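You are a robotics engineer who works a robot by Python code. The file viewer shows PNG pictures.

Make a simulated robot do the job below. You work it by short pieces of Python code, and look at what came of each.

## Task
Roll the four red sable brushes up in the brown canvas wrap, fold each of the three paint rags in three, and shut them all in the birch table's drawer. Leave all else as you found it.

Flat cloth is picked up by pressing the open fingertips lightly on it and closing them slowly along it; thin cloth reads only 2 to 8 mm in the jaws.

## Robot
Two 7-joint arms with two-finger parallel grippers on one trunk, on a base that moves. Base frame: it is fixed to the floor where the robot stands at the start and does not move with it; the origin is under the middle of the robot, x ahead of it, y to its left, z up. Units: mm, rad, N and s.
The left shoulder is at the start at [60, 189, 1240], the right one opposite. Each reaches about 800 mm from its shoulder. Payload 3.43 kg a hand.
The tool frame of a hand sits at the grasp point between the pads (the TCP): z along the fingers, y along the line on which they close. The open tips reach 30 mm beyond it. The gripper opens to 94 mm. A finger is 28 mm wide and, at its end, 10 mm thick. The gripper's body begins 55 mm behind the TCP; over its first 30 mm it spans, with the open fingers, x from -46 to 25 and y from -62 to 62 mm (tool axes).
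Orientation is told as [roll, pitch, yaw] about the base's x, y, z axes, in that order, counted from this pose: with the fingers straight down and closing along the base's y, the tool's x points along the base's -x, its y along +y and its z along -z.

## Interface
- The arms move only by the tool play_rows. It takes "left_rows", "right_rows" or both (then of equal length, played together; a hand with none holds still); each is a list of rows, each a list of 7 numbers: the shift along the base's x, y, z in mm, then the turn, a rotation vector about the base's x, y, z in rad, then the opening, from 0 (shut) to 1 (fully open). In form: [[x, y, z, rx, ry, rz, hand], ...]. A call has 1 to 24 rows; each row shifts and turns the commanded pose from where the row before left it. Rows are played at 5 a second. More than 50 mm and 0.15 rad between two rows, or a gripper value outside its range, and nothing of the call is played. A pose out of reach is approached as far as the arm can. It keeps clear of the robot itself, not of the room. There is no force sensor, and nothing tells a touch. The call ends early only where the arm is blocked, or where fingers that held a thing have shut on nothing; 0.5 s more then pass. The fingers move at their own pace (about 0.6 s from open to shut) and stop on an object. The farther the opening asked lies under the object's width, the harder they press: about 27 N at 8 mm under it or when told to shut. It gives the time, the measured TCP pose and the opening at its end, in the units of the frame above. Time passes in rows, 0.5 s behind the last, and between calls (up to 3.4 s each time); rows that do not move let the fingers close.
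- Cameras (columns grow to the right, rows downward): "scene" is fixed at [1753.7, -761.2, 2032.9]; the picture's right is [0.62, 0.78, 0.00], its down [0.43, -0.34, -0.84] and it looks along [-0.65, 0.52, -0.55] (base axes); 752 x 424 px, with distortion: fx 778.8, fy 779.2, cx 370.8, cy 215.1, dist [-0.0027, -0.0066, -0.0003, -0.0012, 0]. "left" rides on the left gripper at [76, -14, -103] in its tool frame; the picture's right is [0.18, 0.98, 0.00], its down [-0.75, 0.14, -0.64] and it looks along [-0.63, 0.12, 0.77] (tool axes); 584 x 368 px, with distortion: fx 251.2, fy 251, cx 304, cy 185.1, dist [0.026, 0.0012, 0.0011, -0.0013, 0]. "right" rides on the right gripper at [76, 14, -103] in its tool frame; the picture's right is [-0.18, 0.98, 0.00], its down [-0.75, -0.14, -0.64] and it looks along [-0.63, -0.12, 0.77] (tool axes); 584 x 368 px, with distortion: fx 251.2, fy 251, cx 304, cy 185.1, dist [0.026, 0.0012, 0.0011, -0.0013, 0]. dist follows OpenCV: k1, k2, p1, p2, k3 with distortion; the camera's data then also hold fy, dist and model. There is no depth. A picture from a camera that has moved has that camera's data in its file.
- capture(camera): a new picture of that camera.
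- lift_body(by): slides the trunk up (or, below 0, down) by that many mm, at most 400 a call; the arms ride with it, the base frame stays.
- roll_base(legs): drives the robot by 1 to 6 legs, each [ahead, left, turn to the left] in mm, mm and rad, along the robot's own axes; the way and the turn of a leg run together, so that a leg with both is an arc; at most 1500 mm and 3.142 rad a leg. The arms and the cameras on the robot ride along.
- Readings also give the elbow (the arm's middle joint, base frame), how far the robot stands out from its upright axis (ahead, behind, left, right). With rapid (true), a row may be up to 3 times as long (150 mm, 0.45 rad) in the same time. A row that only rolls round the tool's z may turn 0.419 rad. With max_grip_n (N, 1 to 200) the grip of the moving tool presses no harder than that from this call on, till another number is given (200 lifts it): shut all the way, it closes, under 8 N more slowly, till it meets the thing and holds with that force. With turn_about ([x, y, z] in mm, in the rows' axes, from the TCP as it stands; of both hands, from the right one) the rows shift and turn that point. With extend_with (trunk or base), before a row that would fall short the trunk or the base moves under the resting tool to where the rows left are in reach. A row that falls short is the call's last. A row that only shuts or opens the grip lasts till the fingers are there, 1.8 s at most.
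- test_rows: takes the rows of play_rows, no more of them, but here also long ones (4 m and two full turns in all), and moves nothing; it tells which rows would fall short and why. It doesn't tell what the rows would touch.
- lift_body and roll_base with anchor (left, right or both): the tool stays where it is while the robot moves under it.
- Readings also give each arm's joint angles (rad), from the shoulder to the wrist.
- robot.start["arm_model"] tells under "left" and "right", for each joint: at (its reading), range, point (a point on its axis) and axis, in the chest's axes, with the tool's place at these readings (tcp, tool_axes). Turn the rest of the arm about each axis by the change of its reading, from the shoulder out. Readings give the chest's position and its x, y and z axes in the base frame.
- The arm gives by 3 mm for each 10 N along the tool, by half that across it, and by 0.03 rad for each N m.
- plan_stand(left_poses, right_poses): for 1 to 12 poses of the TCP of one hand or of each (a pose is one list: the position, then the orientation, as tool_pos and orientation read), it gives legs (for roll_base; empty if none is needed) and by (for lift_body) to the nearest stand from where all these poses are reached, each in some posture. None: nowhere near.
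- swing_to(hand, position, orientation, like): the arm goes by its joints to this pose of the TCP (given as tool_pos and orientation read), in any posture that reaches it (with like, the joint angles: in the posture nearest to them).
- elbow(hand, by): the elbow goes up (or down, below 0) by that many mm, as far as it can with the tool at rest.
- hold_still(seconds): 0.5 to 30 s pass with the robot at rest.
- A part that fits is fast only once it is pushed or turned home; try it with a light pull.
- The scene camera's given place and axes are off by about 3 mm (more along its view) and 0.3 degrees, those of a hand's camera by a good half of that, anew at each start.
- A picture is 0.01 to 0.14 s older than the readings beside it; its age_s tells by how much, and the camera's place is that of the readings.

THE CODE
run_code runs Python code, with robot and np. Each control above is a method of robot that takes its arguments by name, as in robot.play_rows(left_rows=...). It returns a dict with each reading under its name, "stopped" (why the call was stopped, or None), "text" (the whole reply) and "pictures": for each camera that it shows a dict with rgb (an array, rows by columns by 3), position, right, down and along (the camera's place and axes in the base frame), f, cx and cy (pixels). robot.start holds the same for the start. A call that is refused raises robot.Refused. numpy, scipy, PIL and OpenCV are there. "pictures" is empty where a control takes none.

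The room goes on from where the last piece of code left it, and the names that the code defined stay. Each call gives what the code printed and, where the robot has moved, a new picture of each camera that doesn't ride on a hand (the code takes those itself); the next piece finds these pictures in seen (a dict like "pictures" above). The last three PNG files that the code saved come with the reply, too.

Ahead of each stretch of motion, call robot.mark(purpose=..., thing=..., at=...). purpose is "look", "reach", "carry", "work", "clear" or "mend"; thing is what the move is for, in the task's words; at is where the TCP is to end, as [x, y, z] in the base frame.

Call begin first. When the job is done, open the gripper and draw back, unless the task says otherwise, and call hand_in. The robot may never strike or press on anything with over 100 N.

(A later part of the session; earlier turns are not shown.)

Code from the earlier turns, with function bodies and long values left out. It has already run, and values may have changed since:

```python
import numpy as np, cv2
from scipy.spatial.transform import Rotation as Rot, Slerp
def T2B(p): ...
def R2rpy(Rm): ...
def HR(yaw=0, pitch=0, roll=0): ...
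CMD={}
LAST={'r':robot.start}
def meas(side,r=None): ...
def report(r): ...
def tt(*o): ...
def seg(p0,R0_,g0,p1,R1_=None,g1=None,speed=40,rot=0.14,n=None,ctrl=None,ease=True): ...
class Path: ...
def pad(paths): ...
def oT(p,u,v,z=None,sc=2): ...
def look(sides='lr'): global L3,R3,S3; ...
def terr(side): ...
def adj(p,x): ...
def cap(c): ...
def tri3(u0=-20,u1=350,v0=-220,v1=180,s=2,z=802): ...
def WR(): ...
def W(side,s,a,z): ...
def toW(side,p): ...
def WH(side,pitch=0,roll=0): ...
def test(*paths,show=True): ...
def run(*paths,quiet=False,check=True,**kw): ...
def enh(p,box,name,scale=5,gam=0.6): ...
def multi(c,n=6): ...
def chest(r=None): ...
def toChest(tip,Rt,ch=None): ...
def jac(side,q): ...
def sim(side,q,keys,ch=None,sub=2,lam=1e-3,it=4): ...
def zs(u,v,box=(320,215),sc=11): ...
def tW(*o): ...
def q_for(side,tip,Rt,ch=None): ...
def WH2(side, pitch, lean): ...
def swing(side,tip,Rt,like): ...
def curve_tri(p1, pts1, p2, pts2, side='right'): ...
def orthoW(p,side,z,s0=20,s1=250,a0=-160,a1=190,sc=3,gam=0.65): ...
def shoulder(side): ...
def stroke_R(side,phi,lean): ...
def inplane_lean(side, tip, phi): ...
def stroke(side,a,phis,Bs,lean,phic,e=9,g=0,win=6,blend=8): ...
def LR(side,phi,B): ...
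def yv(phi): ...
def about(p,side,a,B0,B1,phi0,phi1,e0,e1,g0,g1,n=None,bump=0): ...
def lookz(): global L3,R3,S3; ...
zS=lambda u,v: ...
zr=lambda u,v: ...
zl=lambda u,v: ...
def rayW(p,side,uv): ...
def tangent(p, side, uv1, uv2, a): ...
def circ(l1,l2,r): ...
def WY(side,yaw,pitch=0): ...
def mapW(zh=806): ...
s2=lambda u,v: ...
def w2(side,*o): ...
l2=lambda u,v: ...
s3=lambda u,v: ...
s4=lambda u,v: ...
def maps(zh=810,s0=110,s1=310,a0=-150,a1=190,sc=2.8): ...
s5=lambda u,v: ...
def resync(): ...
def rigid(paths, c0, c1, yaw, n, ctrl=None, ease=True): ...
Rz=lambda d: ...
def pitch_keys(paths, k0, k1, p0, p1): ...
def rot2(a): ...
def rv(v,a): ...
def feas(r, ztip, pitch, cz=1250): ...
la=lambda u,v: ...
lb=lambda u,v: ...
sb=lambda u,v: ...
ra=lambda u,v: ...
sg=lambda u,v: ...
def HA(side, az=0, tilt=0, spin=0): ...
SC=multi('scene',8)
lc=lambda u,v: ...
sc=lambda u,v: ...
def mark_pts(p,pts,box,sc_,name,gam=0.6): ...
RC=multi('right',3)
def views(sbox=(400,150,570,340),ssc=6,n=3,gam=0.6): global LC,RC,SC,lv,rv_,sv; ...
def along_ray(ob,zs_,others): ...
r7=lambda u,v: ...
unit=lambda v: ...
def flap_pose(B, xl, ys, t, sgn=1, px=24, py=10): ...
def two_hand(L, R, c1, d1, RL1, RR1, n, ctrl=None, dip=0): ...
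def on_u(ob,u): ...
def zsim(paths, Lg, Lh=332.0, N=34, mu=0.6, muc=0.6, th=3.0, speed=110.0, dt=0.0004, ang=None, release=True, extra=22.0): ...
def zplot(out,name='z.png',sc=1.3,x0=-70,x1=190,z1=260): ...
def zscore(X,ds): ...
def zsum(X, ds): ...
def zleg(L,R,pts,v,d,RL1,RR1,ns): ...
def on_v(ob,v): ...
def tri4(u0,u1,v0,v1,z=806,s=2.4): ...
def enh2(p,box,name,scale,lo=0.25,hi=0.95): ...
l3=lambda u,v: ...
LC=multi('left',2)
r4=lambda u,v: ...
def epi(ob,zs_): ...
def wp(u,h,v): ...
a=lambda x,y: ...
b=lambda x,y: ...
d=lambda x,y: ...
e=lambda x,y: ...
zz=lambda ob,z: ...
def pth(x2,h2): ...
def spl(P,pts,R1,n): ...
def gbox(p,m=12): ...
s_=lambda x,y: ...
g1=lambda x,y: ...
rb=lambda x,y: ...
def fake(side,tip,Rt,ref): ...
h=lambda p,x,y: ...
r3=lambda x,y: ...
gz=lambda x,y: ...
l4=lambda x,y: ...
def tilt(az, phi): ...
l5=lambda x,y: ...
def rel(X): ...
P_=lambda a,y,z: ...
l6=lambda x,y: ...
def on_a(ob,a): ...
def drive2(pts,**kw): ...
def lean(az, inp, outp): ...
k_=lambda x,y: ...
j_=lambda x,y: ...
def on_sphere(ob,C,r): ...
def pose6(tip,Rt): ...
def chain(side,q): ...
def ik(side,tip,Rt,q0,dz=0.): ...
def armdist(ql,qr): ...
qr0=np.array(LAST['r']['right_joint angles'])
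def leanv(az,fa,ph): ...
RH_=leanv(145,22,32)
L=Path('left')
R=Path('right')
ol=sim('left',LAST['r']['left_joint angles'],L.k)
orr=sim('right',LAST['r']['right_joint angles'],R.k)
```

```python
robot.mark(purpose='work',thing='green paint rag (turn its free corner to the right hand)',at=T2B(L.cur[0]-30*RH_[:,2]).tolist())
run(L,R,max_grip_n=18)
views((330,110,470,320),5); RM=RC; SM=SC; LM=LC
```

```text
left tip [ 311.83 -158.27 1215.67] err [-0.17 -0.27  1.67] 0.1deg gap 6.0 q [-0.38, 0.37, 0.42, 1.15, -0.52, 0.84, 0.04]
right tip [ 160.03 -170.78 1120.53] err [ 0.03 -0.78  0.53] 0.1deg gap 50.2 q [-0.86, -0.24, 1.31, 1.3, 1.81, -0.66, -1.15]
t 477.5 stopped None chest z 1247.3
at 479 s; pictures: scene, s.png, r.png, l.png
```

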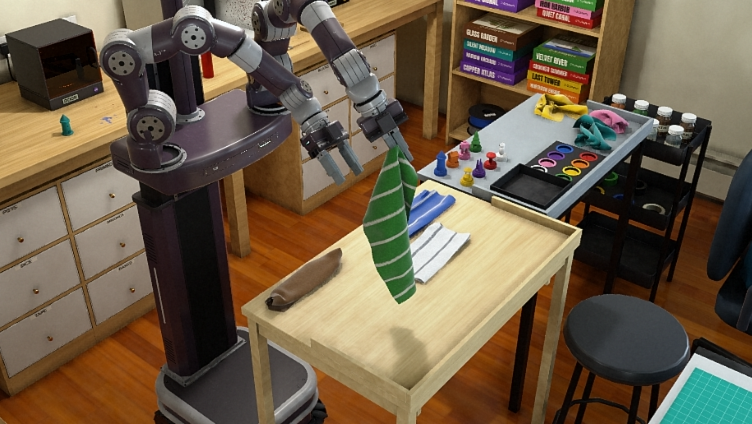

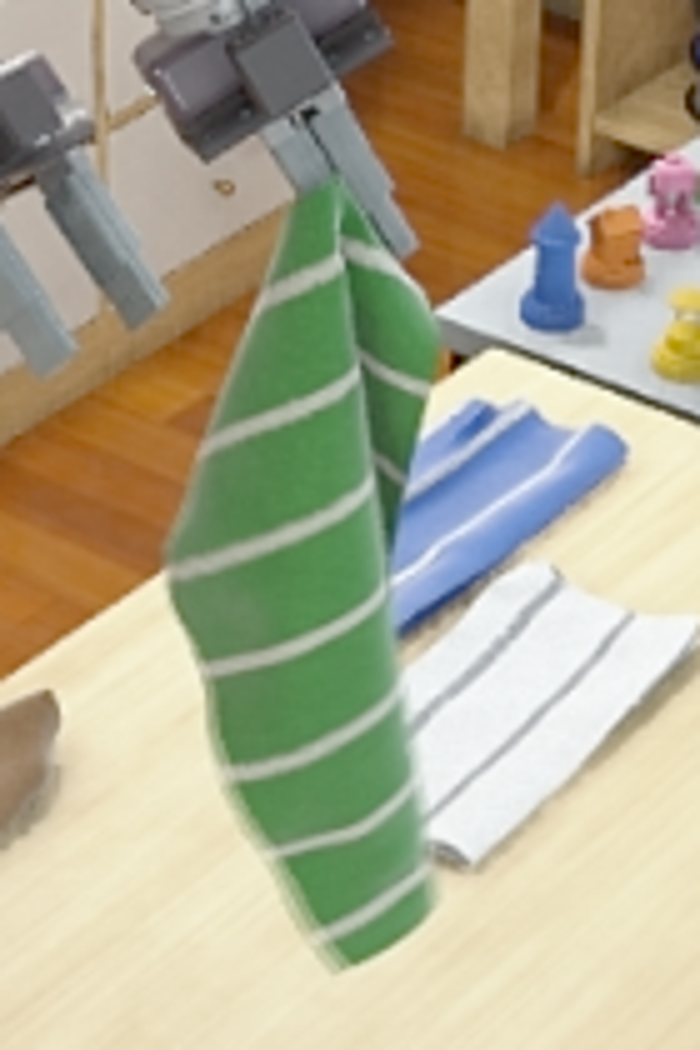

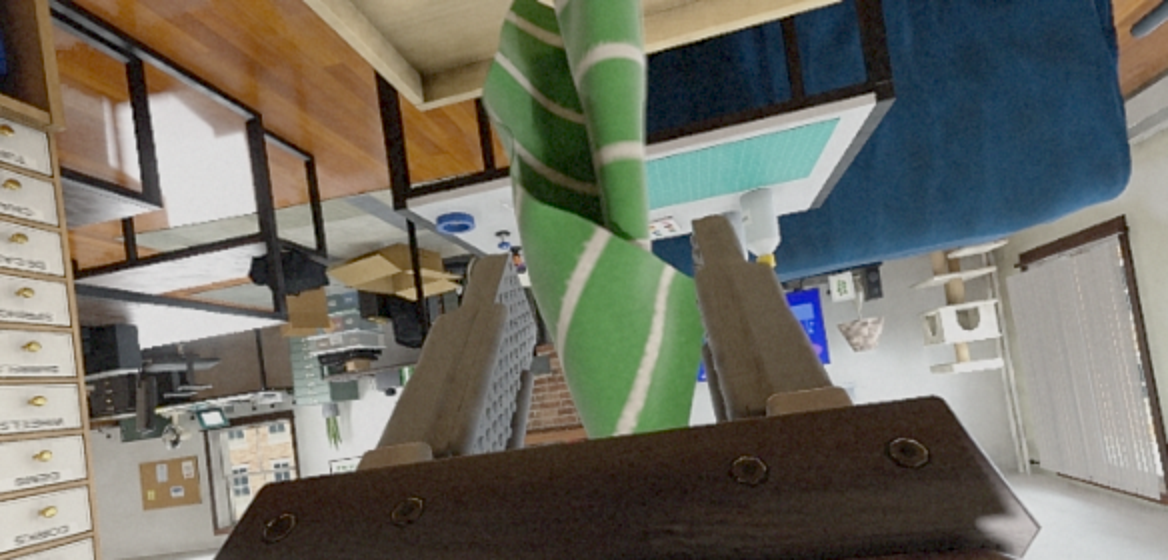

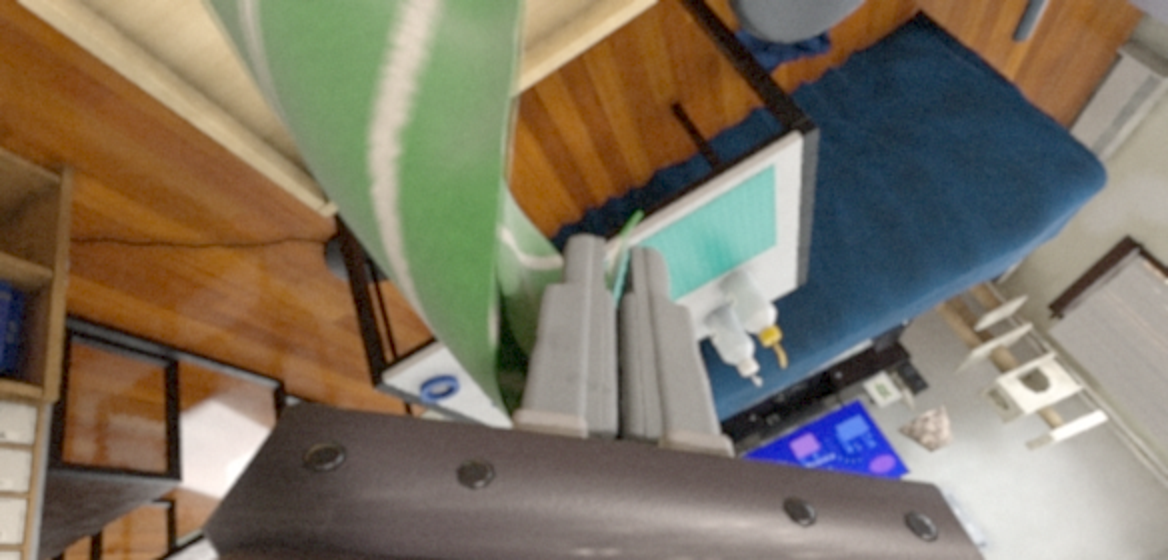

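```python
RM=multi('right',4); SM=multi('scene',4)
enh(RM,(220,0,400,220),'r.png',5,0.7); enh(SM,(350,135,430,310),'s.png',7,0.7)
```

```text
at 481 s; pictures: r.png, s.png
```

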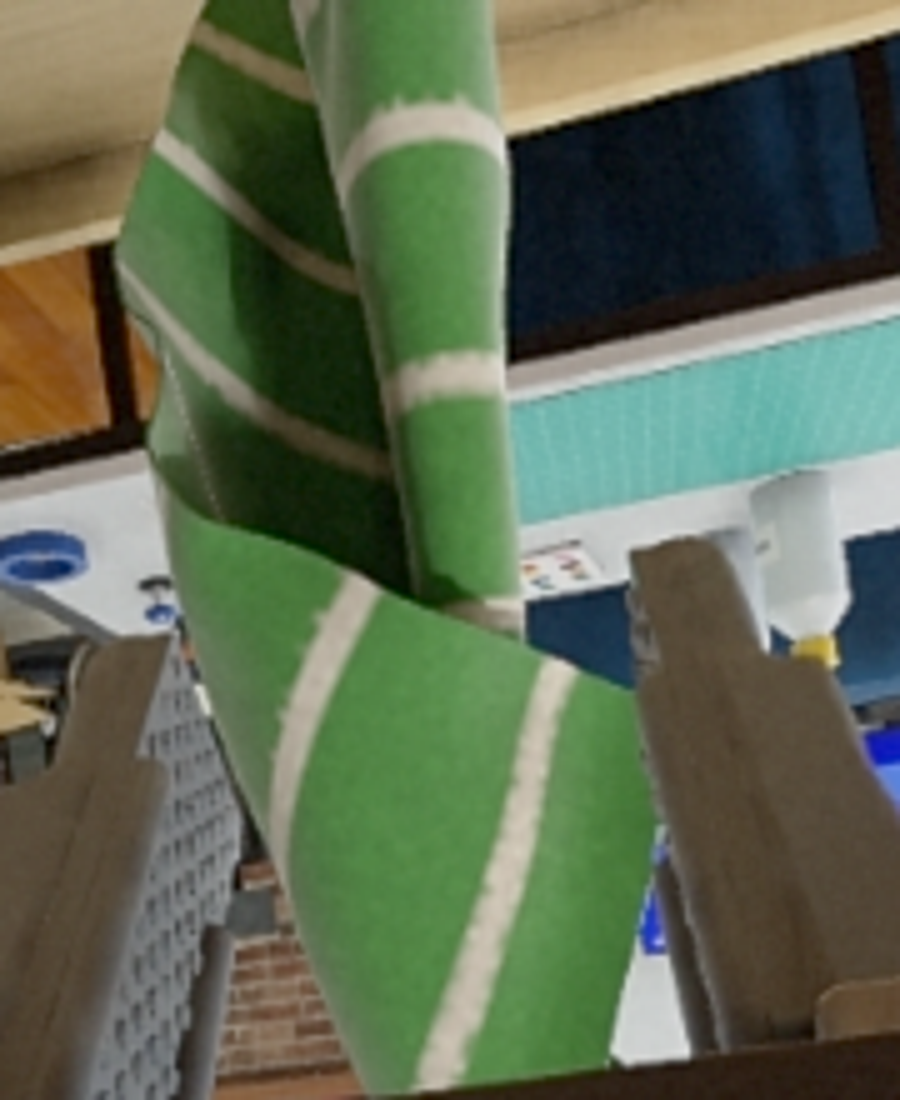

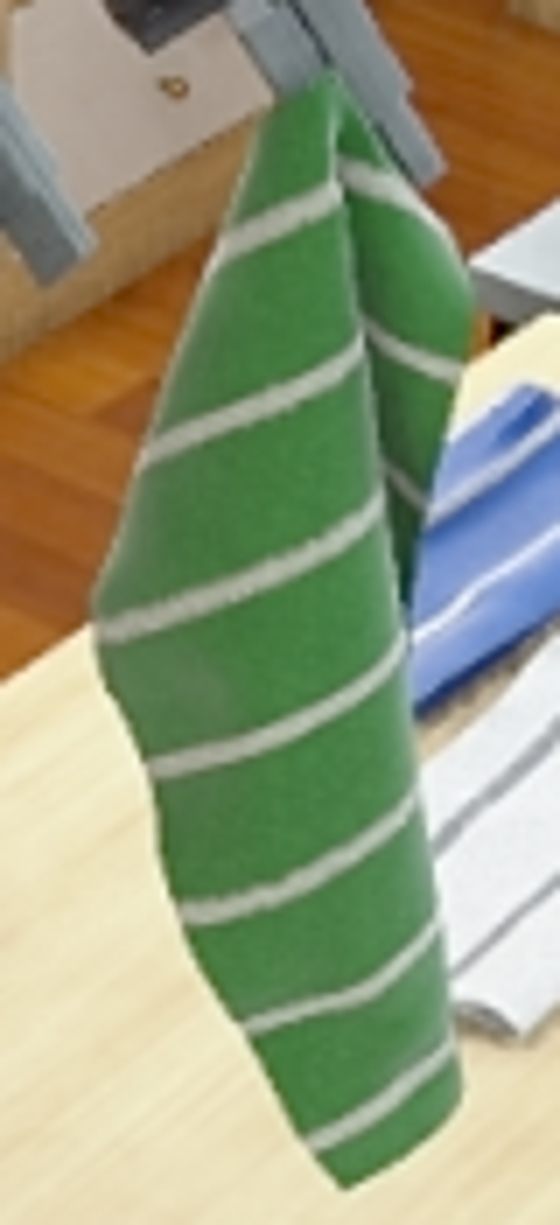

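```python
m_=lambda x,y:(RM,220+x/5-.5,y/5-.5); sm=lambda x,y:(SM,350+x/7-.5,135+y/7-.5)
for nm,a_,b_ in (('s3',(152,455),(98,635)),('s4',(158,340),(150,770)),('s5',(120,265),(180,915)),('s6',(158,140),(243,1030)),('s7',(195,30),(305,1145))): print(nm,tt(m_(*a_),sm(*b_)))
S3=tt(m_(152,455),sm(98,635))[0]
for r1 in (43,47):
  c2,D=on_sphere(m_(364,583),S3,r1); print('s2',c2,round(D))
  for S2 in c2:
    c1,D=on_sphere(m_(560,662),S2,48); print('  s1',c1,round(D))
Lt,Rl=meas('left'); ex=Lt-55*Rl[:,2]-14*Rl[:,0]; print('exit',ex)
for p in ((560,662),(680,705),(612,1060),(440,1085)): print(p,[on_u(m_(*p),u).round(0) for u in (215,240,265)])
l_=lambda x,y:(LM,x/2-.25,y/2-.25)
print('s1 line',[tt(l_(415,5),m_(*p)) for p in ((520,800),(490,920),(440,1085))])
print('edge line',[tt(l_(522,5),m_(*p)) for p in ((655,830),(635,940),(612,1060))])
```

```text
s3 (array([ 240.41, -224.12, 1048.26]), [4.3, 4.3])
s4 (array([ 267.56, -229.72, 1010.41]), [3.3, 3.3])
s5 (array([ 294.37, -246.3 ,  974.56]), [2.2, 2.2])
s6 (array([ 314.59, -238.81,  932.61]), [2.4, 2.4])
s7 (array([ 335.37, -231.07,  890.23]), [1.9, 1.9])
s2 [array([ 247., -192., 1076.]), array([ 261., -194., 1071.])] 58
  s1 [array([ 229., -156., 1102.]), array([ 277., -158., 1090.])] 624
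  s1 [array([ 247., -157., 1098.]), array([ 288., -158., 1088.])] 445
s2 [array([ 235., -189., 1080.]), array([ 273., -196., 1067.])] 418
  s1 [array([ 212., -155., 1106.]), array([ 269., -157., 1092.])] 845
  s1 [array([ 264., -157., 1094.]), array([ 296., -158., 1086.])] 275
exit [ 295.22 -177.76 1266.32]
(560, 662) [array([ 215., -156., 1105.]), array([ 240., -156., 1099.]), array([ 265., -157., 1093.])]
(680, 705) [array([ 215., -138., 1115.]), array([ 240., -136., 1111.]), array([ 265., -135., 1106.])]
(612, 1060) [array([ 215., -156., 1170.]), array([ 240., -157., 1172.]), array([ 265., -158., 1174.])]
(440, 1085) [array([ 215., -185., 1171.]), array([ 240., -189., 1173.]), array([ 265., -193., 1175.])]
s1 line [(array([ 272.15, -169.51, 1118.6 ]), [0.1, 0.1]), (array([ 259.93, -172.32, 1142.8 ]), [5.6, 5.6]), (array([ 243.86, -176.42, 1172.55]), [13.0, 13.0])]
edge line [(array([ 283.81, -141.73, 1128.04]), [1.2, 1.2]), (array([ 270.29, -146.07, 1151.1 ]), [4.3, 4.3]), (array([ 256.74, -150.46, 1173.84]), [7.4, 7.4])]
at 481 s; pictures: none, as the robot has not moved
```

```python
ql0=np.array(LAST['r']['left_joint angles']); qr0=np.array(LAST['r']['right_joint angles']); print(LAST['r']['trunk travel left (down, up)'])
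for pos in ([200,-120,1205],[240,-120,1205],[200,-60,1205],[170,-160,1205]):
  for az,fa,ph in ((150,105,15),(150,105,21),(145,95,24),(155,115,17)):
    Rl=leanv(az,fa,ph); ql,el=ik('left',pos,Rl,[-0.3,0.7,0.3,1.2,-0.9,0.8,0.6],165)
    C=np.array(pos)+Rz(az)@np.array([22,28,-120.])
    aR=-12
    Rr=Rz(aR)@HR(0,-55,0); qr,er=ik('right',C+22*Rr[:,2],Rr,qr0,165); qp,ep=ik('right',C-60*Rr[:,2],Rr,qr,165)
    print(pos,az,fa,ph,'L',ql,round(el,1),'R',qr,round(er,1),round(ep,1),'d',round(armdist(ql,qr)),round(armdist(ql,qp)))
```

```text
[-817.0, 173.0]
[200, -120, 1205] 150 105 15 L [-0.31  0.89 -0.14  1.63 -0.28  0.92 -0.03] 0.1 R [-0.95  0.74  1.26  0.67  1.53 -0.85 -0.59] 0.0 0.0 d 166 123
[200, -120, 1205] 150 105 21 L [-0.35  0.94 -0.21  1.69 -0.37  0.92  0.07] 5.7 R [-0.95  0.74  1.26  0.67  1.53 -0.85 -0.59] 0.0 0.0 d 157 114
[200, -120, 1205] 145 95 24 L [-0.38  0.94 -0.21  1.71 -0.47  0.92  0.09] 4.1 R [-0.95  0.75  1.25  0.67  1.54 -0.86 -0.59] 0.0 0.0 d 153 110
[200, -120, 1205] 155 115 17 L [-0.31  0.94 -0.21  1.67 -0.27  0.92  0.04] 5.0 R [-0.94  0.74  1.27  0.67  1.52 -0.85 -0.58] 0.0 0.0 d 163 120
[240, -120, 1205] 150 105 15 L [-0.28  0.99 -0.21  1.55 -0.28  0.92 -0.07] 5.8 R [-0.87  0.84  1.15  0.63  1.51 -0.81 -0.66] 0.0 0.0 d 169 122
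[240, -120, 1205] 150 105 21 L [-0.32  1.   -0.21  1.58 -0.37  0.92  0.02] 11.3 R [-0.87  0.84  1.15  0.63  1.51 -0.81 -0.66] 0.0 0.0 d 164 118
[240, -120, 1205] 145 95 24 L [-0.35  1.   -0.21  1.59 -0.47  0.92  0.03] 9.4 R [-0.88  0.84  1.14  0.63  1.52 -0.82 -0.67] 0.0 0.0 d 159 113
[240, -120, 1205] 155 115 17 L [-0.28  1.   -0.21  1.56 -0.27  0.92  0.01] 10.9 R [-0.86  0.83  1.16  0.63  1.51 -0.81 -0.66] 0.0 0.0 d 165 123
[200, -60, 1205] 150 105 15 L [-0.18  0.63  0.33  1.42 -0.3   0.9  -0.14] 0.0 R [-1.03  0.95  1.    0.62  1.69 -0.9  -0.73] 0.0 0.0 d 186 142
[200, -60, 1205] 150 105 21 L [-0.23  0.93 -0.21  1.71 -0.41  0.92 -0.02] 1.5 R [-1.03  0.95  1.    0.62  1.69 -0.9  -0.73] 0.0 0.0 d 153 107
[200, -60, 1205] 145 95 24 L [-0.27  0.76  0.11  1.56 -0.5   0.92 -0.  ] 0.0 R [-1.03  0.96  0.98  0.61  1.7  -0.9  -0.73] 0.0 0.0 d 169 122
[200, -60, 1205] 155 115 17 L [-0.19  0.92 -0.21  1.69 -0.3   0.92 -0.05] 1.5 R [-1.02  0.94  1.01  0.62  1.68 -0.89 -0.72] 0.0 0.0 d 157 112
[170, -160, 1205] 150 105 15 L [-0.41  0.7   0.17  1.52 -0.26  0.92  0.06] 0.0 R [-0.95  0.55  1.48  0.74  1.45 -0.86 -0.46] 0.0 0.0 d 175 150
[170, -160, 1205] 150 105 21 L [-0.45  0.92 -0.21  1.75 -0.34  0.92  0.15] 5.1 R [-0.95  0.55  1.48  0.74  1.45 -0.86 -0.46] 0.0 0.0 d 161 124
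[170, -160, 1205] 145 95 24 L [-0.49  0.92 -0.21  1.76 -0.44  0.92  0.18] 4.2 R [-0.96  0.56  1.47  0.74  1.46 -0.87 -0.46] 0.0 0.0 d 155 119
[170, -160, 1205] 155 115 17 L [-0.41  0.91 -0.21  1.73 -0.24  0.92  0.13] 3.7 R [-0.94  0.55  1.49  0.74  1.44 -0.86 -0.46] 0.0 0.0 d 167 130
at 481 s; pictures: none, as the robot has not moved
```

```python
print(ik('right',*CMD['right'],qr0,168),ik('left',*CMD['left'],ql0,168))
print(ik('left',[195,-72,1197],leanv(148,98,22),[-0.3,0.7,0.3,1.2,-0.9,0.8,0.6],168),ik('right',[65,-80,1135],Rz(-10)@HR(0,-50,0),qr0,168))
robot.mark(purpose='work',thing='green paint rag (turn its free corner to the right hand)',at=T2B(np.array([195,-82,1225.])).tolist())
r=robot.lift_body(by=168,anchor='both'); LAST['r']=r; report(r); resync()
```

```text
(array([-0.86,  0.2 ,  1.61,  0.85,  1.43, -0.64, -0.67]), np.float64(0.0022292707643847783)) (array([-0.38,  0.51,  0.73,  1.09, -0.8 ,  0.53,  0.4 ]), np.float64(0.0020409372760303414))
(array([-0.28,  0.69,  0.29,  1.45, -0.45,  0.92,  0.02]), np.float64(0.0018229278432163277)) (array([-1.26,  0.43,  1.29,  0.88,  1.88, -0.92, -0.69]), np.float64(0.0018746457527578206))
left tip [ 311.67 -158.   1214.48] err [-0.33  0.    0.48] 0.2deg gap 6.0 q [-0.38, 0.47, 0.42, 1.28, -0.65, 0.65, 0.23]
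right tip [ 160.56 -170.86 1119.48] err [ 0.56 -0.86 -0.52] 0.1deg gap 50.2 q [-0.86, -0.08, 1.45, 1.18, 1.58, -0.64, -0.86]
t 485.8 stopped None chest z 1324.1
at 486 s; pictures: scene
```

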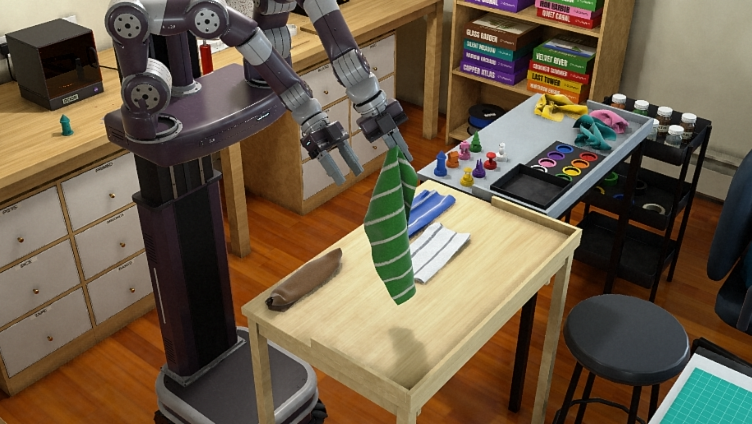

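```python
print(r['text'][:1500])
```

```text
time: 485.8
left_tool_pos: [631.2, 209.4, 1239.9]
left_orientation: [0.485, -0.291, -0.466]
left_finger_gap: 6.0
left_joint angles: [-0.384, 0.466, 0.422, 1.285, -0.654, 0.649, 0.232]
left_elbow: [301.0, 186.0, 1539.0]
right_tool_pos: [477.4, 169.9, 1139.5]
right_orientation: [-0.001, -0.84, 0.164]
right_finger_gap: 50.2
right_joint angles: [-0.862, -0.08, 1.449, 1.175, 1.581, -0.637, -0.862]
right_elbow: [240.1, -16.0, 1481.1]
right hand out of reach, approached as far as the arm can: row 1
trunk travel left (down, up): [-897.0, 93.0]
robot x, y, heading: [70.8, 23.2, 0.224]
stands out: [620.0, 260.0, 270.0, 280.0]
chest position: [72.1, 23.4, 1324.1]
chest axes: [[0.9752, 0.2213, -0.0014], [-0.2213, 0.9752, -0.0002], [0.0014, 0.0005, 1.0]]
at 486 s; pictures: none, as the robot has not moved
```

```python
Rl0,Rr0=CMD['left'][1],CMD['right'][1]
r=robot.lift_body(by=88); LAST['r']=r; resync(); report(r)
L=Path('left'); R=Path('right')
L.to([255,-110,1255],leanv(147,60,27),n=6,ease=False); L.to([195,-72,1199],leanv(148,98,22),n=8)
R.to([68,-85,1135],Rz(-10)@HR(0,-50,0),g=54,n=11); R.wait(3)
ol=sim('left',LAST['r']['left_joint angles'],L.k); orr=sim('right',LAST['r']['right_joint angles'],R.k)
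print(ol[1::3],orr[1::3],[round(armdist(a[:7],b[:7])) for a,b in zip(ol,orr)])
test(L,R)
```

```text
left tip [ 312.26 -157.61 1301.58] err [0. 0. 1.] 0.2deg gap 6.0 q [-0.38, 0.47, 0.42, 1.29, -0.65, 0.65, 0.23]
right tip [ 160.88 -170.38 1207.08] err [0. 0. 1.] 0.2deg gap 50.2 q [-0.86, -0.08, 1.45, 1.18, 1.58, -0.64, -0.87]
t 487.4 stopped None chest z 1411.0
[[-0.37  0.49  0.41  1.3  -0.63  0.73  0.2   0.  ]
 [-0.37  0.53  0.41  1.3  -0.61  0.86  0.18  0.  ]
 [-0.35  0.57  0.41  1.31 -0.55  0.92  0.12  0.  ]
 [-0.31  0.58  0.43  1.34 -0.5   0.92  0.07  0.  ]
 [-0.28  0.61  0.43  1.35 -0.43  0.95 -0.    0.  ]] [[-0.93 -0.01  1.44  1.13  1.62 -0.69 -0.83  0.  ]
 [-1.04  0.1   1.43  1.05  1.7  -0.77 -0.77  0.  ]
 [-1.16  0.26  1.39  0.95  1.8  -0.85 -0.72  0.  ]
 [-1.24  0.39  1.34  0.87  1.88 -0.92 -0.7   0.  ]
 [-1.24  0.39  1.34  0.87  1.88 -0.92 -0.7   0.  ]] [162, 157, 152, 147, 141, 136, 134, 131, 130, 130, 130, 129, 129, 128]
right hand would fall short: row 10, 11 (row 10: the arm would meet the robot's body; short by 11.0 mm and 0.017 rad; the last pose is in reach with the trunk moved by -50.0 mm; with extend_with the robot looks for a place from which the rows are in reach)
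at 488 s; pictures: scene
```

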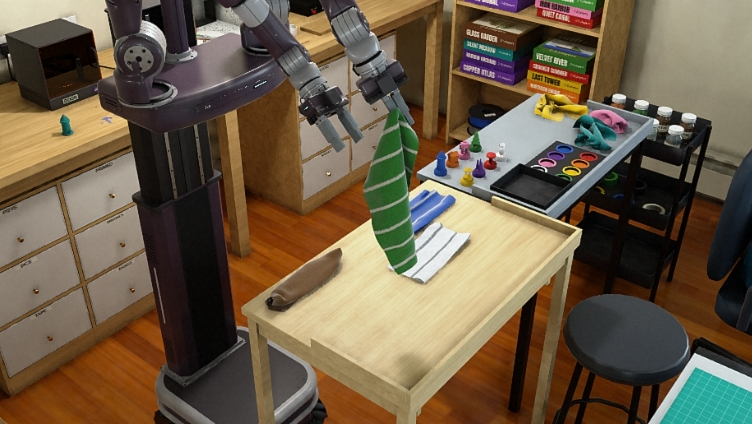

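```python
R=Path('right'); R.to([78,-90,1120],Rz(-8)@HR(0,-42,0),g=54,n=11); R.wait(3)
if test(L,R):
    robot.mark(purpose='work',thing='green paint rag (turn its free corner to the right hand)',at=T2B(np.array([195,-82,1227.])).tolist())
    run(L,R,max_grip_n=18)
    views((330,90,470,300),5); RN=RC; SN=SC; LN=LC
```

```text
every row is in reach
left tip [ 194.59  -71.78 1200.76] err [-0.41  0.22  1.76] 0.2deg gap 6.2 q [-0.28, 0.6, 0.43, 1.36, -0.43, 0.95, 0.0]
right tip [  77.36  -90.45 1121.63] err [-0.64 -0.45  1.63] 0.4deg gap 53.0 q [-1.16, 0.36, 1.28, 0.97, 1.9, -0.76, -0.79]
t 491.5 stopped None chest z 1411.0
at 493 s; pictures: scene, s.png, r.png, l.png
```

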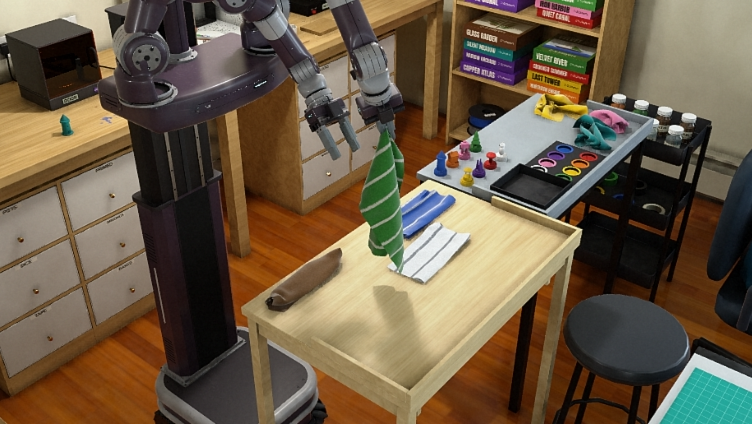

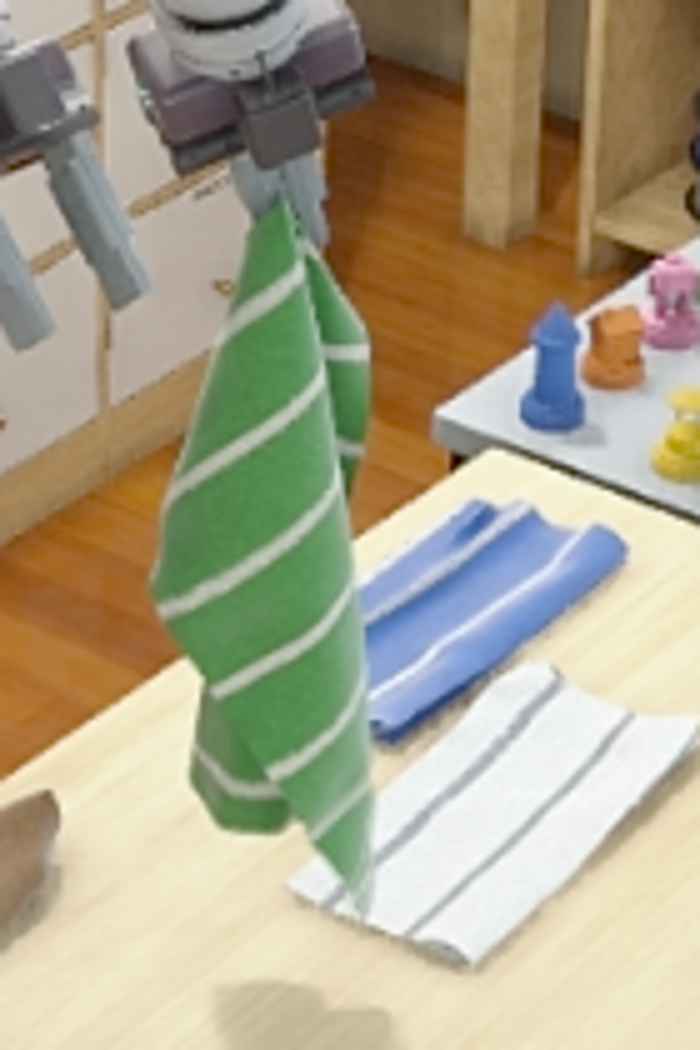

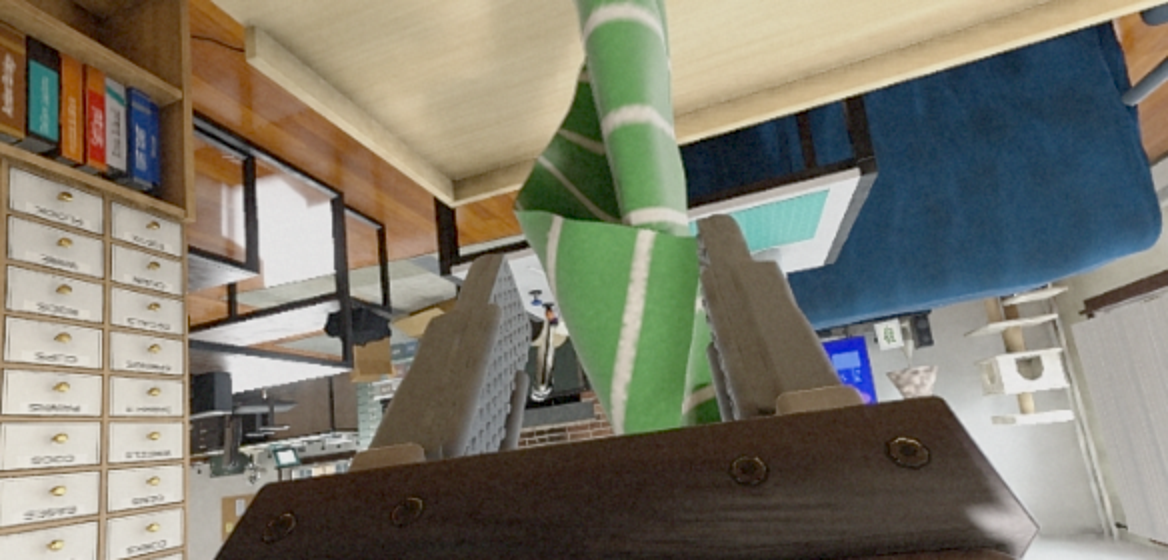

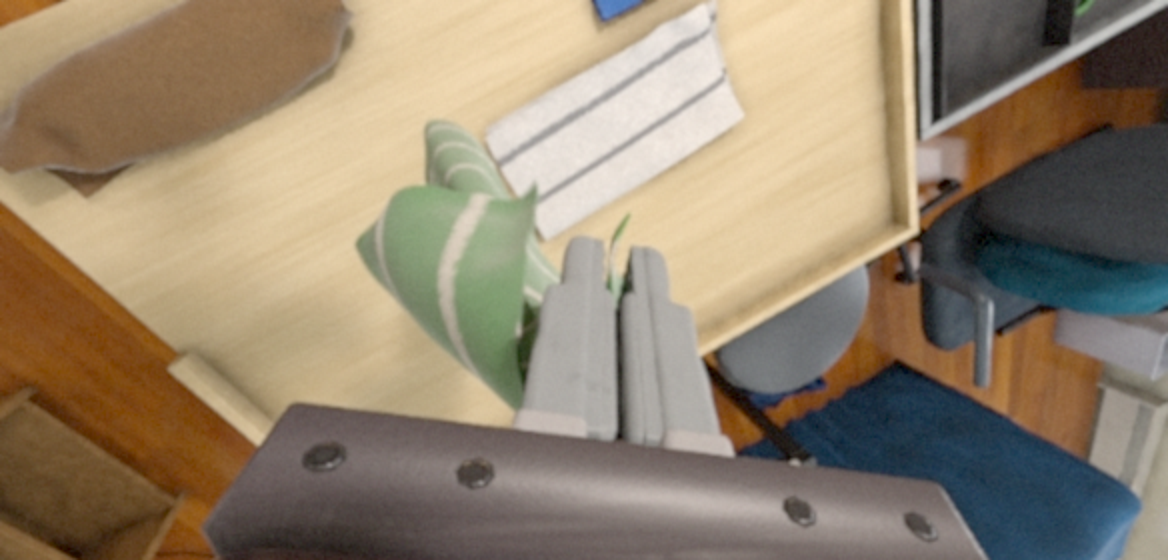

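```python
RN=multi('right',4); LN=multi('left',4)
enh(RN,(250,80,380,220),'r.png',7,0.7); enh(LN,(170,50,290,210),'l.png',7,0.8)
```

```text
at 493 s; pictures: r.png, l.png
```

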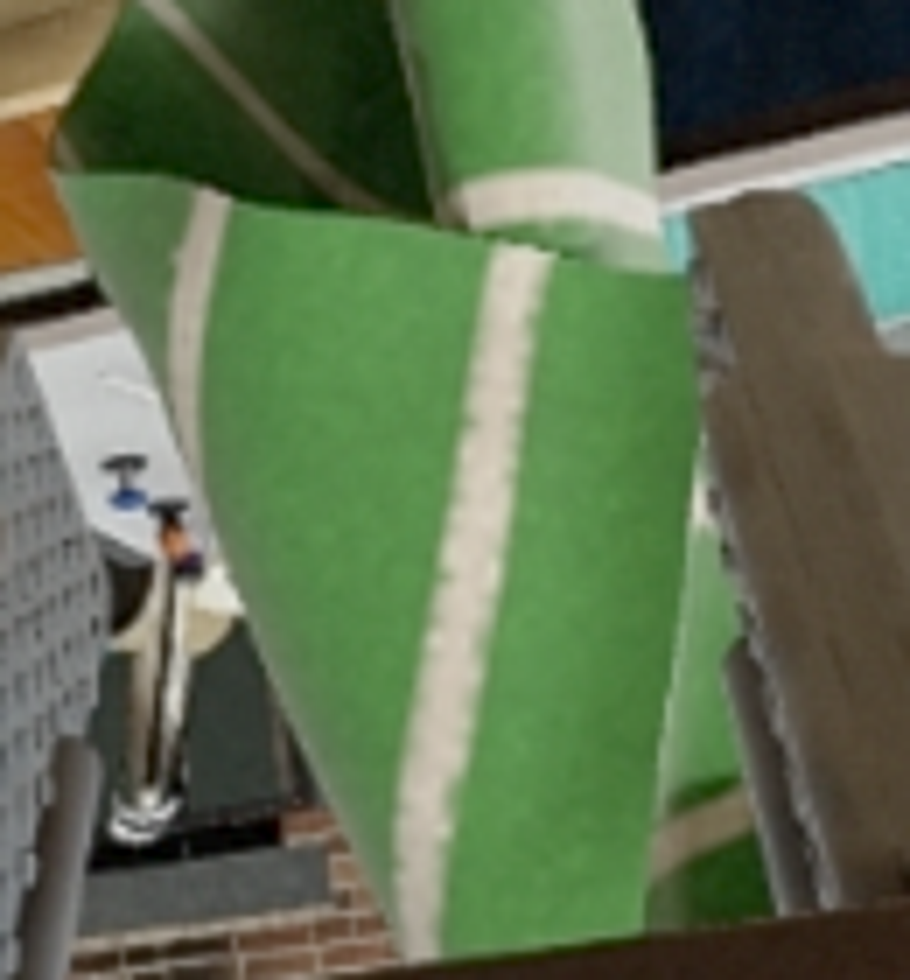

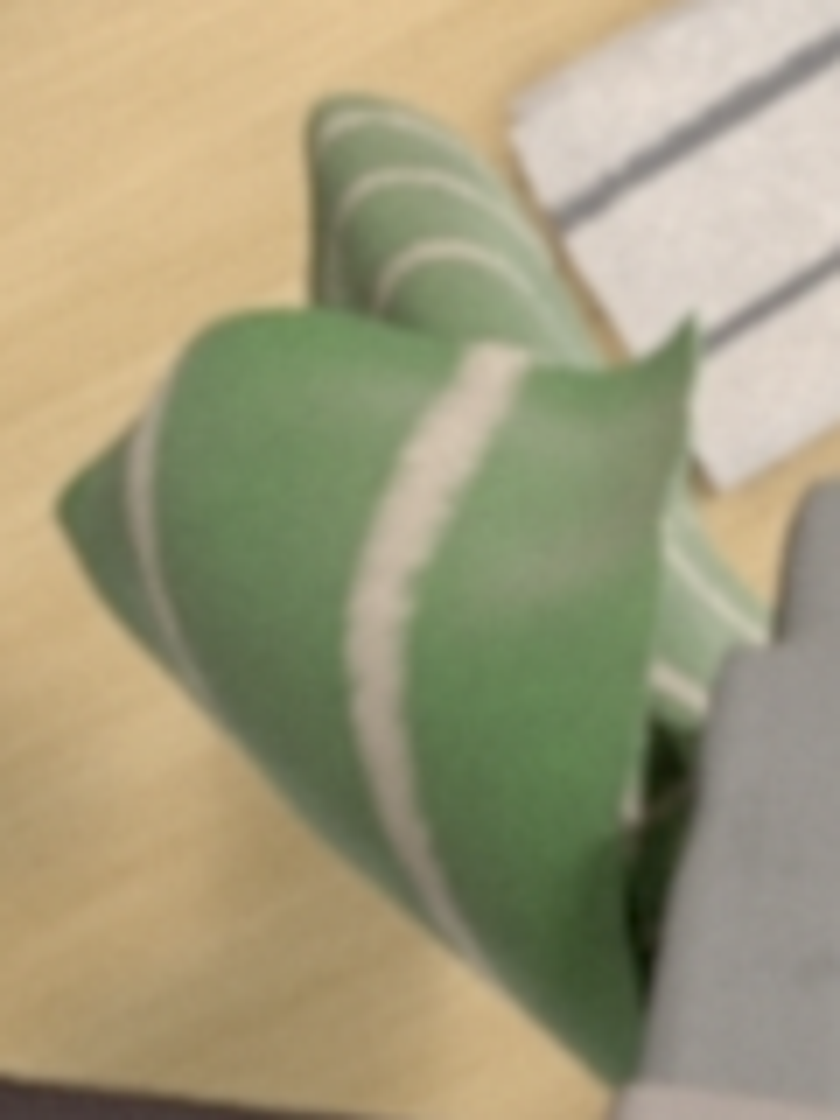

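```python
n_=lambda x,y:(RN,250+x/7-.5,80+y/7-.5); ln=lambda x,y:(LN,170+x/7-.5,50+y/7-.5)
for nm,a_,b_ in (('C',(722,278),(695,312)),('mid',(620,267),(610,372)),('s1',(523,248),(500,347)),('m12',(360,215),(290,308)),('s2',(213,192),(152,400)),('bend',(55,175),(57,510))): print(nm,tt(n_(*a_),ln(*b_)))
for a_ in ((700,440),(678,640),(648,900)):
    print('edge',min([tt(n_(*a_),ln(x,y)) for x,y in zip(np.interp(np.arange(330,1080,10),[312,450,540,700,830,950,1080],[695,686,664,645,620,628,636]),np.arange(330,1080,10))],key=lambda t:t[1][0]))
```

```text
C (array([ 189.67,  -63.27, 1071.62]), [0.3, 0.3])
mid (array([ 193.  ,  -77.94, 1065.15]), [0.4, 0.4])
s1 (array([ 183.25,  -90.58, 1062.98]), [0.6, 0.6])
m12 (array([ 166.91, -112.26, 1059.65]), [0.9, 0.9])
s2 (array([ 171.15, -136.18, 1048.69]), [1.8, 1.8])
bend (array([ 180.03, -162.3 , 1035.  ]), [0.9, 0.9])
edge (array([ 192.04,  -70.28, 1094.42]), [0.0, 0.0])
edge (array([ 191.58,  -77.57, 1123.6 ]), [0.0, 0.0])
edge (array([ 187.88,  -86.75, 1160.68]), [0.1, 0.1])
at 493 s; pictures: none, as the robot has not moved
```

```python
RH_=leanv(230,95,15)
L=Path('left'); L.to([200,-72,1199],RH_,n=12)
ol=sim('left',LAST['r']['left_joint angles'],L.k); print(ol[1::3],[round(armdist(a[:7],LAST['r']['right_joint angles'])) for a in ol])
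if test(L):
    run(L,max_grip_n=18)
    views((330,90,470,300),5); RN=RC; SN=SC; LN=LC
```

```text
[[-0.26  0.61  0.44  1.33 -0.41  0.96  0.21  0.  ]
 [-0.25  0.6   0.45  1.32 -0.37  0.95  0.53  0.  ]
 [-0.23  0.57  0.48  1.32 -0.35  0.92  0.86  0.  ]
 [-0.22  0.54  0.5   1.33 -0.33  0.88  1.2   0.  ]] [127, 127, 128, 129, 130, 131, 132, 133, 134, 135, 136, 138]
every row is in reach
left tip [ 199.52  -72.07 1200.32] err [-0.48 -0.07  1.32] 0.3deg gap 6.0 q [-0.23, 0.52, 0.52, 1.34, -0.33, 0.87, 1.32]
right tip [  77.39  -90.35 1121.63] err [-0.61 -0.35  1.63] 0.4deg gap 53.0 q [-1.16, 0.36, 1.28, 0.97, 1.9, -0.76, -0.79]
t 495.8 stopped None chest z 1411.3
at 497 s; pictures: scene, s.png, r.png, l.png
```

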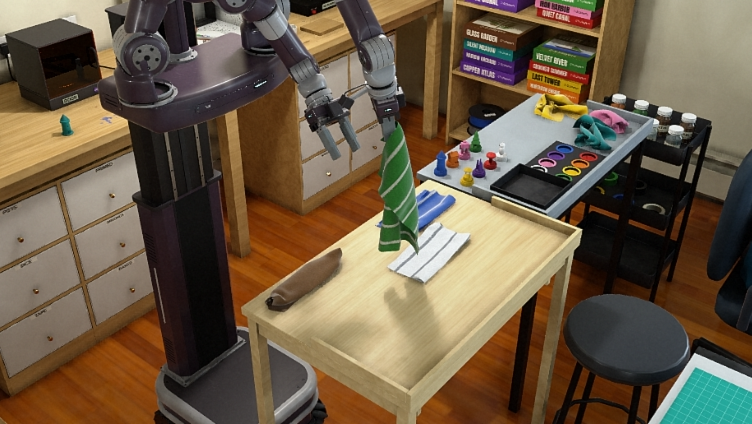

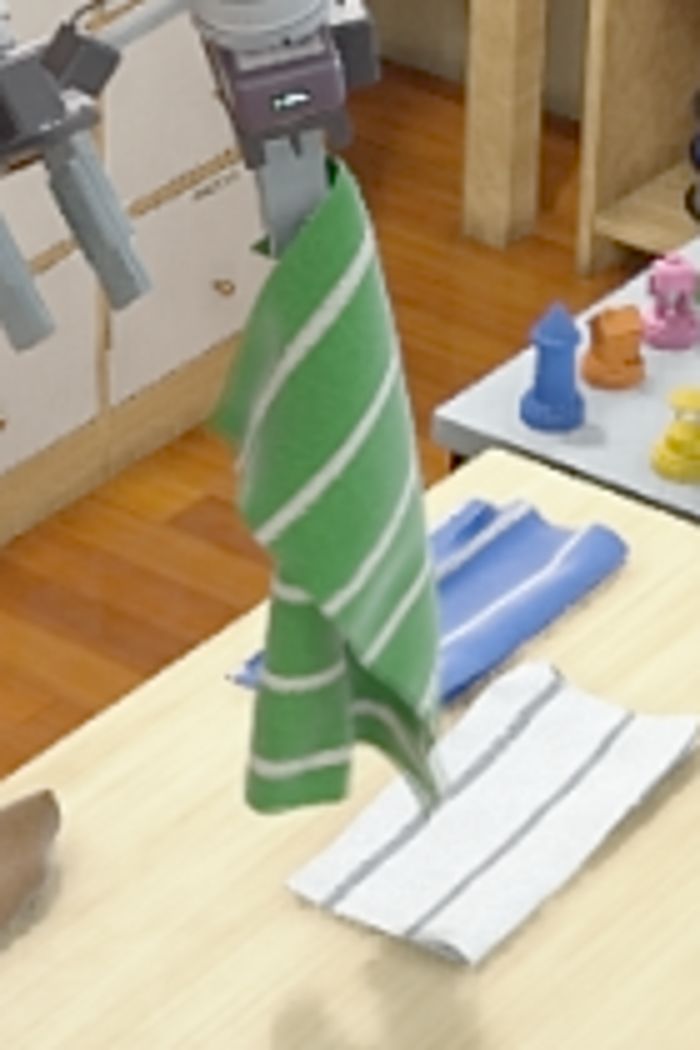

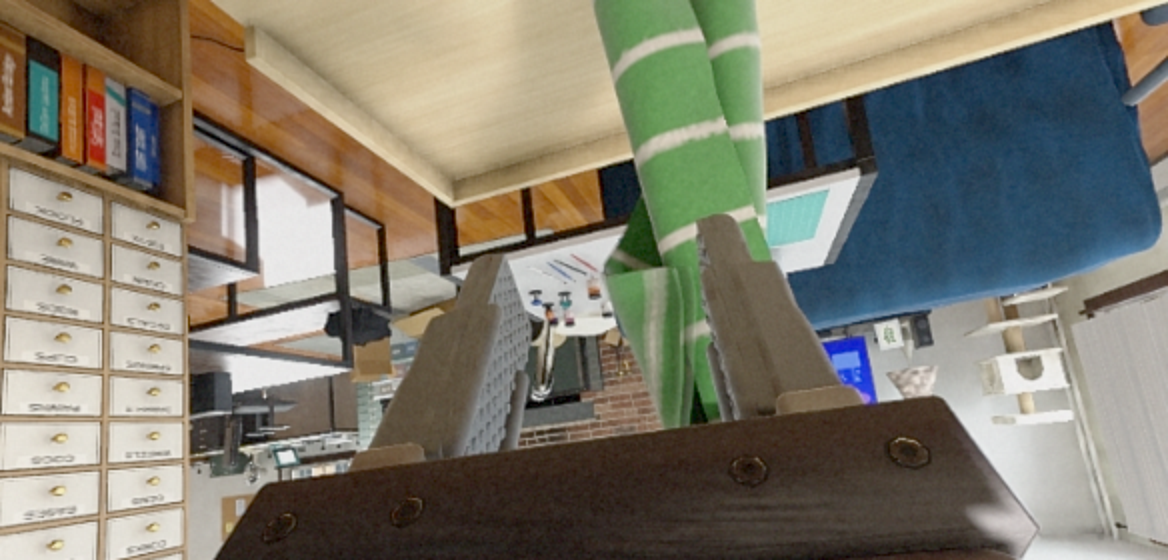

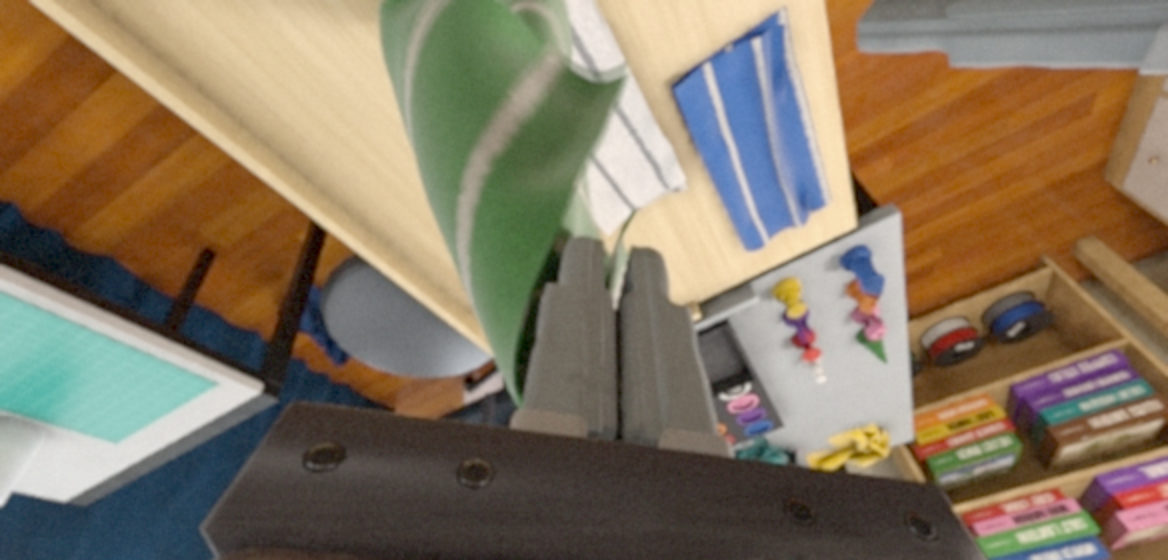

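```python
RN=multi('right',4); LN=multi('left',4); SN=multi('scene',4)
enh(RN,(290,100,380,220),'r.png',8,0.8); enh(LN,(220,0,330,130),'l.png',7,0.7); enh(SN,(365,115,425,220),'s.png',10,0.8)
```

```text
at 499 s; pictures: r.png, l.png, s.png
```

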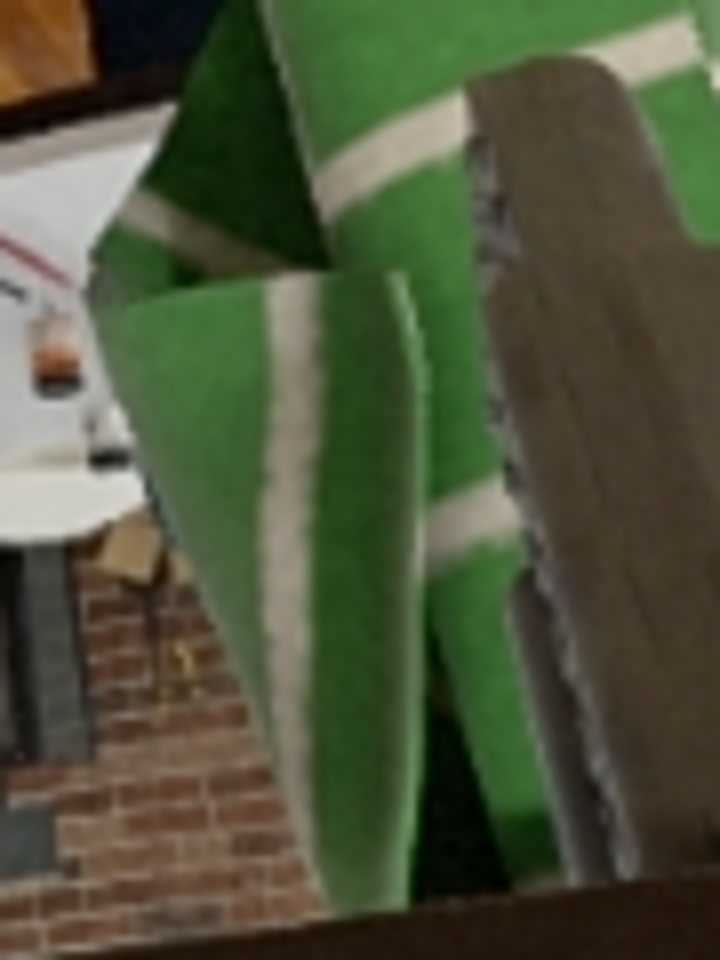

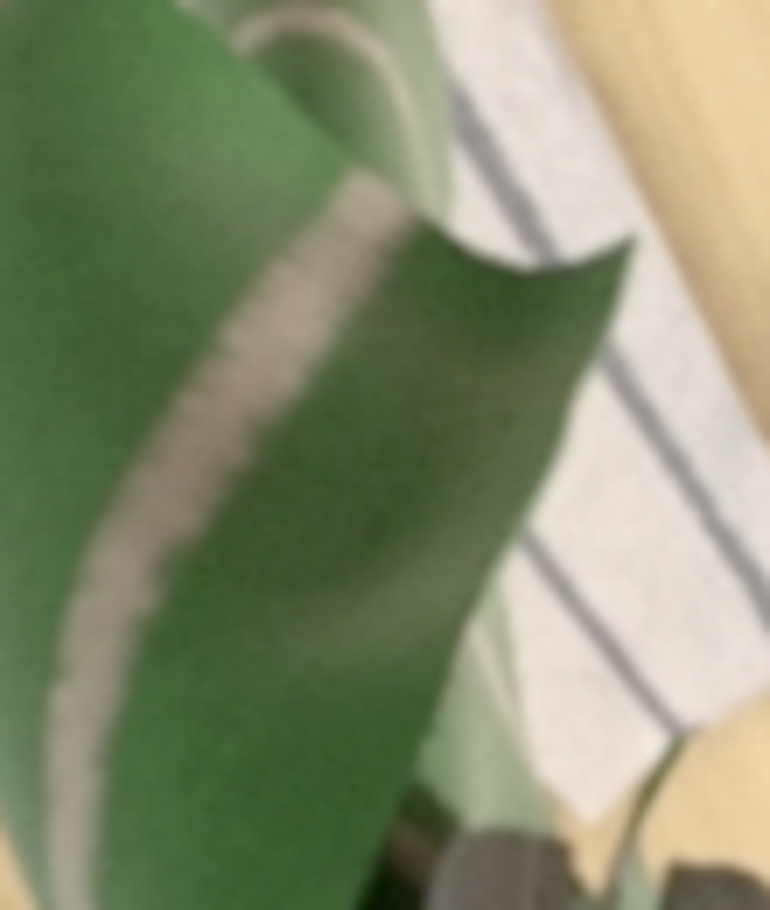

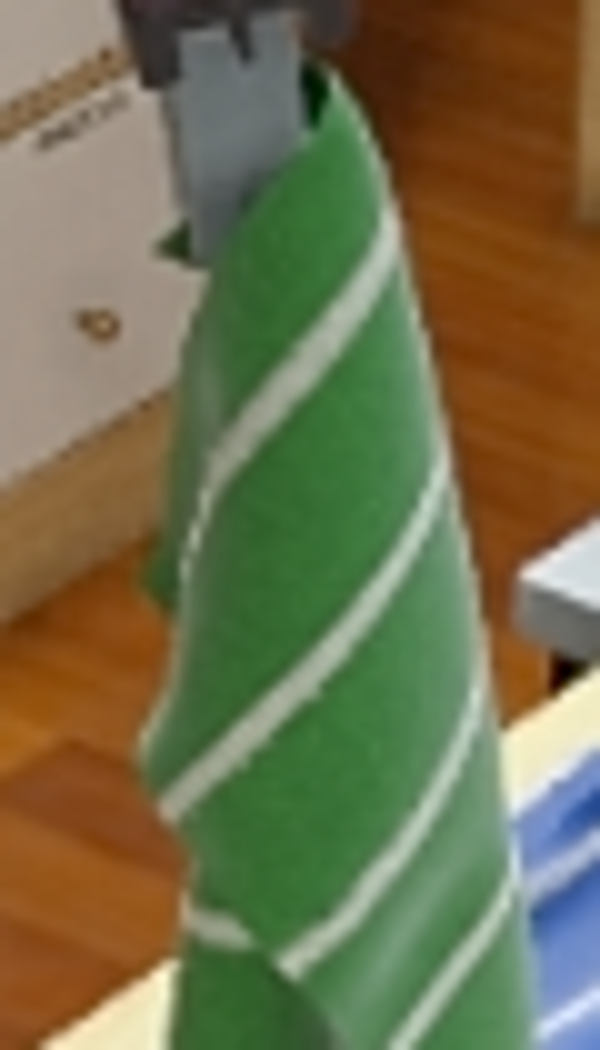

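```python
n_=lambda x,y:(RN,290+x/8-.5,100+y/8-.5); ln=lambda x,y:(LN,220+x/7-.5,y/7-.5); sn=lambda x,y:(SN,365+x/10-.5,115+y/10-.5)
print('C',tt(n_(392,272),ln(636,237)),tt(n_(392,272),sn(140,578)))
print('mid',tt(n_(375,272),ln(520,270)))
print('s1',tt(n_(298,275),ln(385,192)))
print('s2',tt(n_(90,295),sn(165,812)))
ys_=np.arange(240,900,10); xs_=np.interp(ys_,[237,340,450,540,630,760,900],[636,607,563,522,470,418,355])
for a_ in ((420,400),(420,600),(408,880)):
    print('edge',min([tt(n_(*a_),ln(x,y)) for x,y in zip(xs_,ys_)],key=lambda t:t[1][0]))
print('lobe',[on_u(n_(430,545),u).round(0) for u in (160,180,200)],[on_u(n_(320,205),u).round(0) for u in (160,180,200)])
print('lobe stripe',tt(n_(320,205),sn(185,915)),tt(n_(400,150),ln(300,12)))
```

```text
C (array([ 172.77,  -77.16, 1089.77]), [1.0, 1.0]) (array([ 167.44,  -75.11, 1093.62]), [3.3, 3.3])
mid (array([ 186.46,  -79.98, 1084.94]), [1.7, 1.7])
s1 (array([ 196.69,  -92.24, 1079.16]), [0.7, 0.7])
s2 (array([ 215.04, -124.84, 1070.51]), [2.4, 2.4])
edge (array([ 177.2 ,  -77.51, 1104.39]), [0.2, 0.2])
edge (array([ 183.49,  -81.55, 1127.84]), [0.2, 0.2])
edge (array([ 193.44,  -88.9 , 1161.71]), [0.0, 0.0])
lobe [array([ 160.,  -77., 1126.]), array([ 180.,  -79., 1122.]), array([ 200.,  -81., 1118.])] [array([ 160.,  -84., 1084.]), array([ 180.,  -87., 1076.]), array([ 200.,  -89., 1069.])]
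lobe stripe (array([ 221.36, -104.05, 1048.88]), [15.8, 15.8]) (array([ 200.98,  -90.91, 1057.96]), [14.1, 14.1])
at 499 s; pictures: none, as the robot has not moved
```

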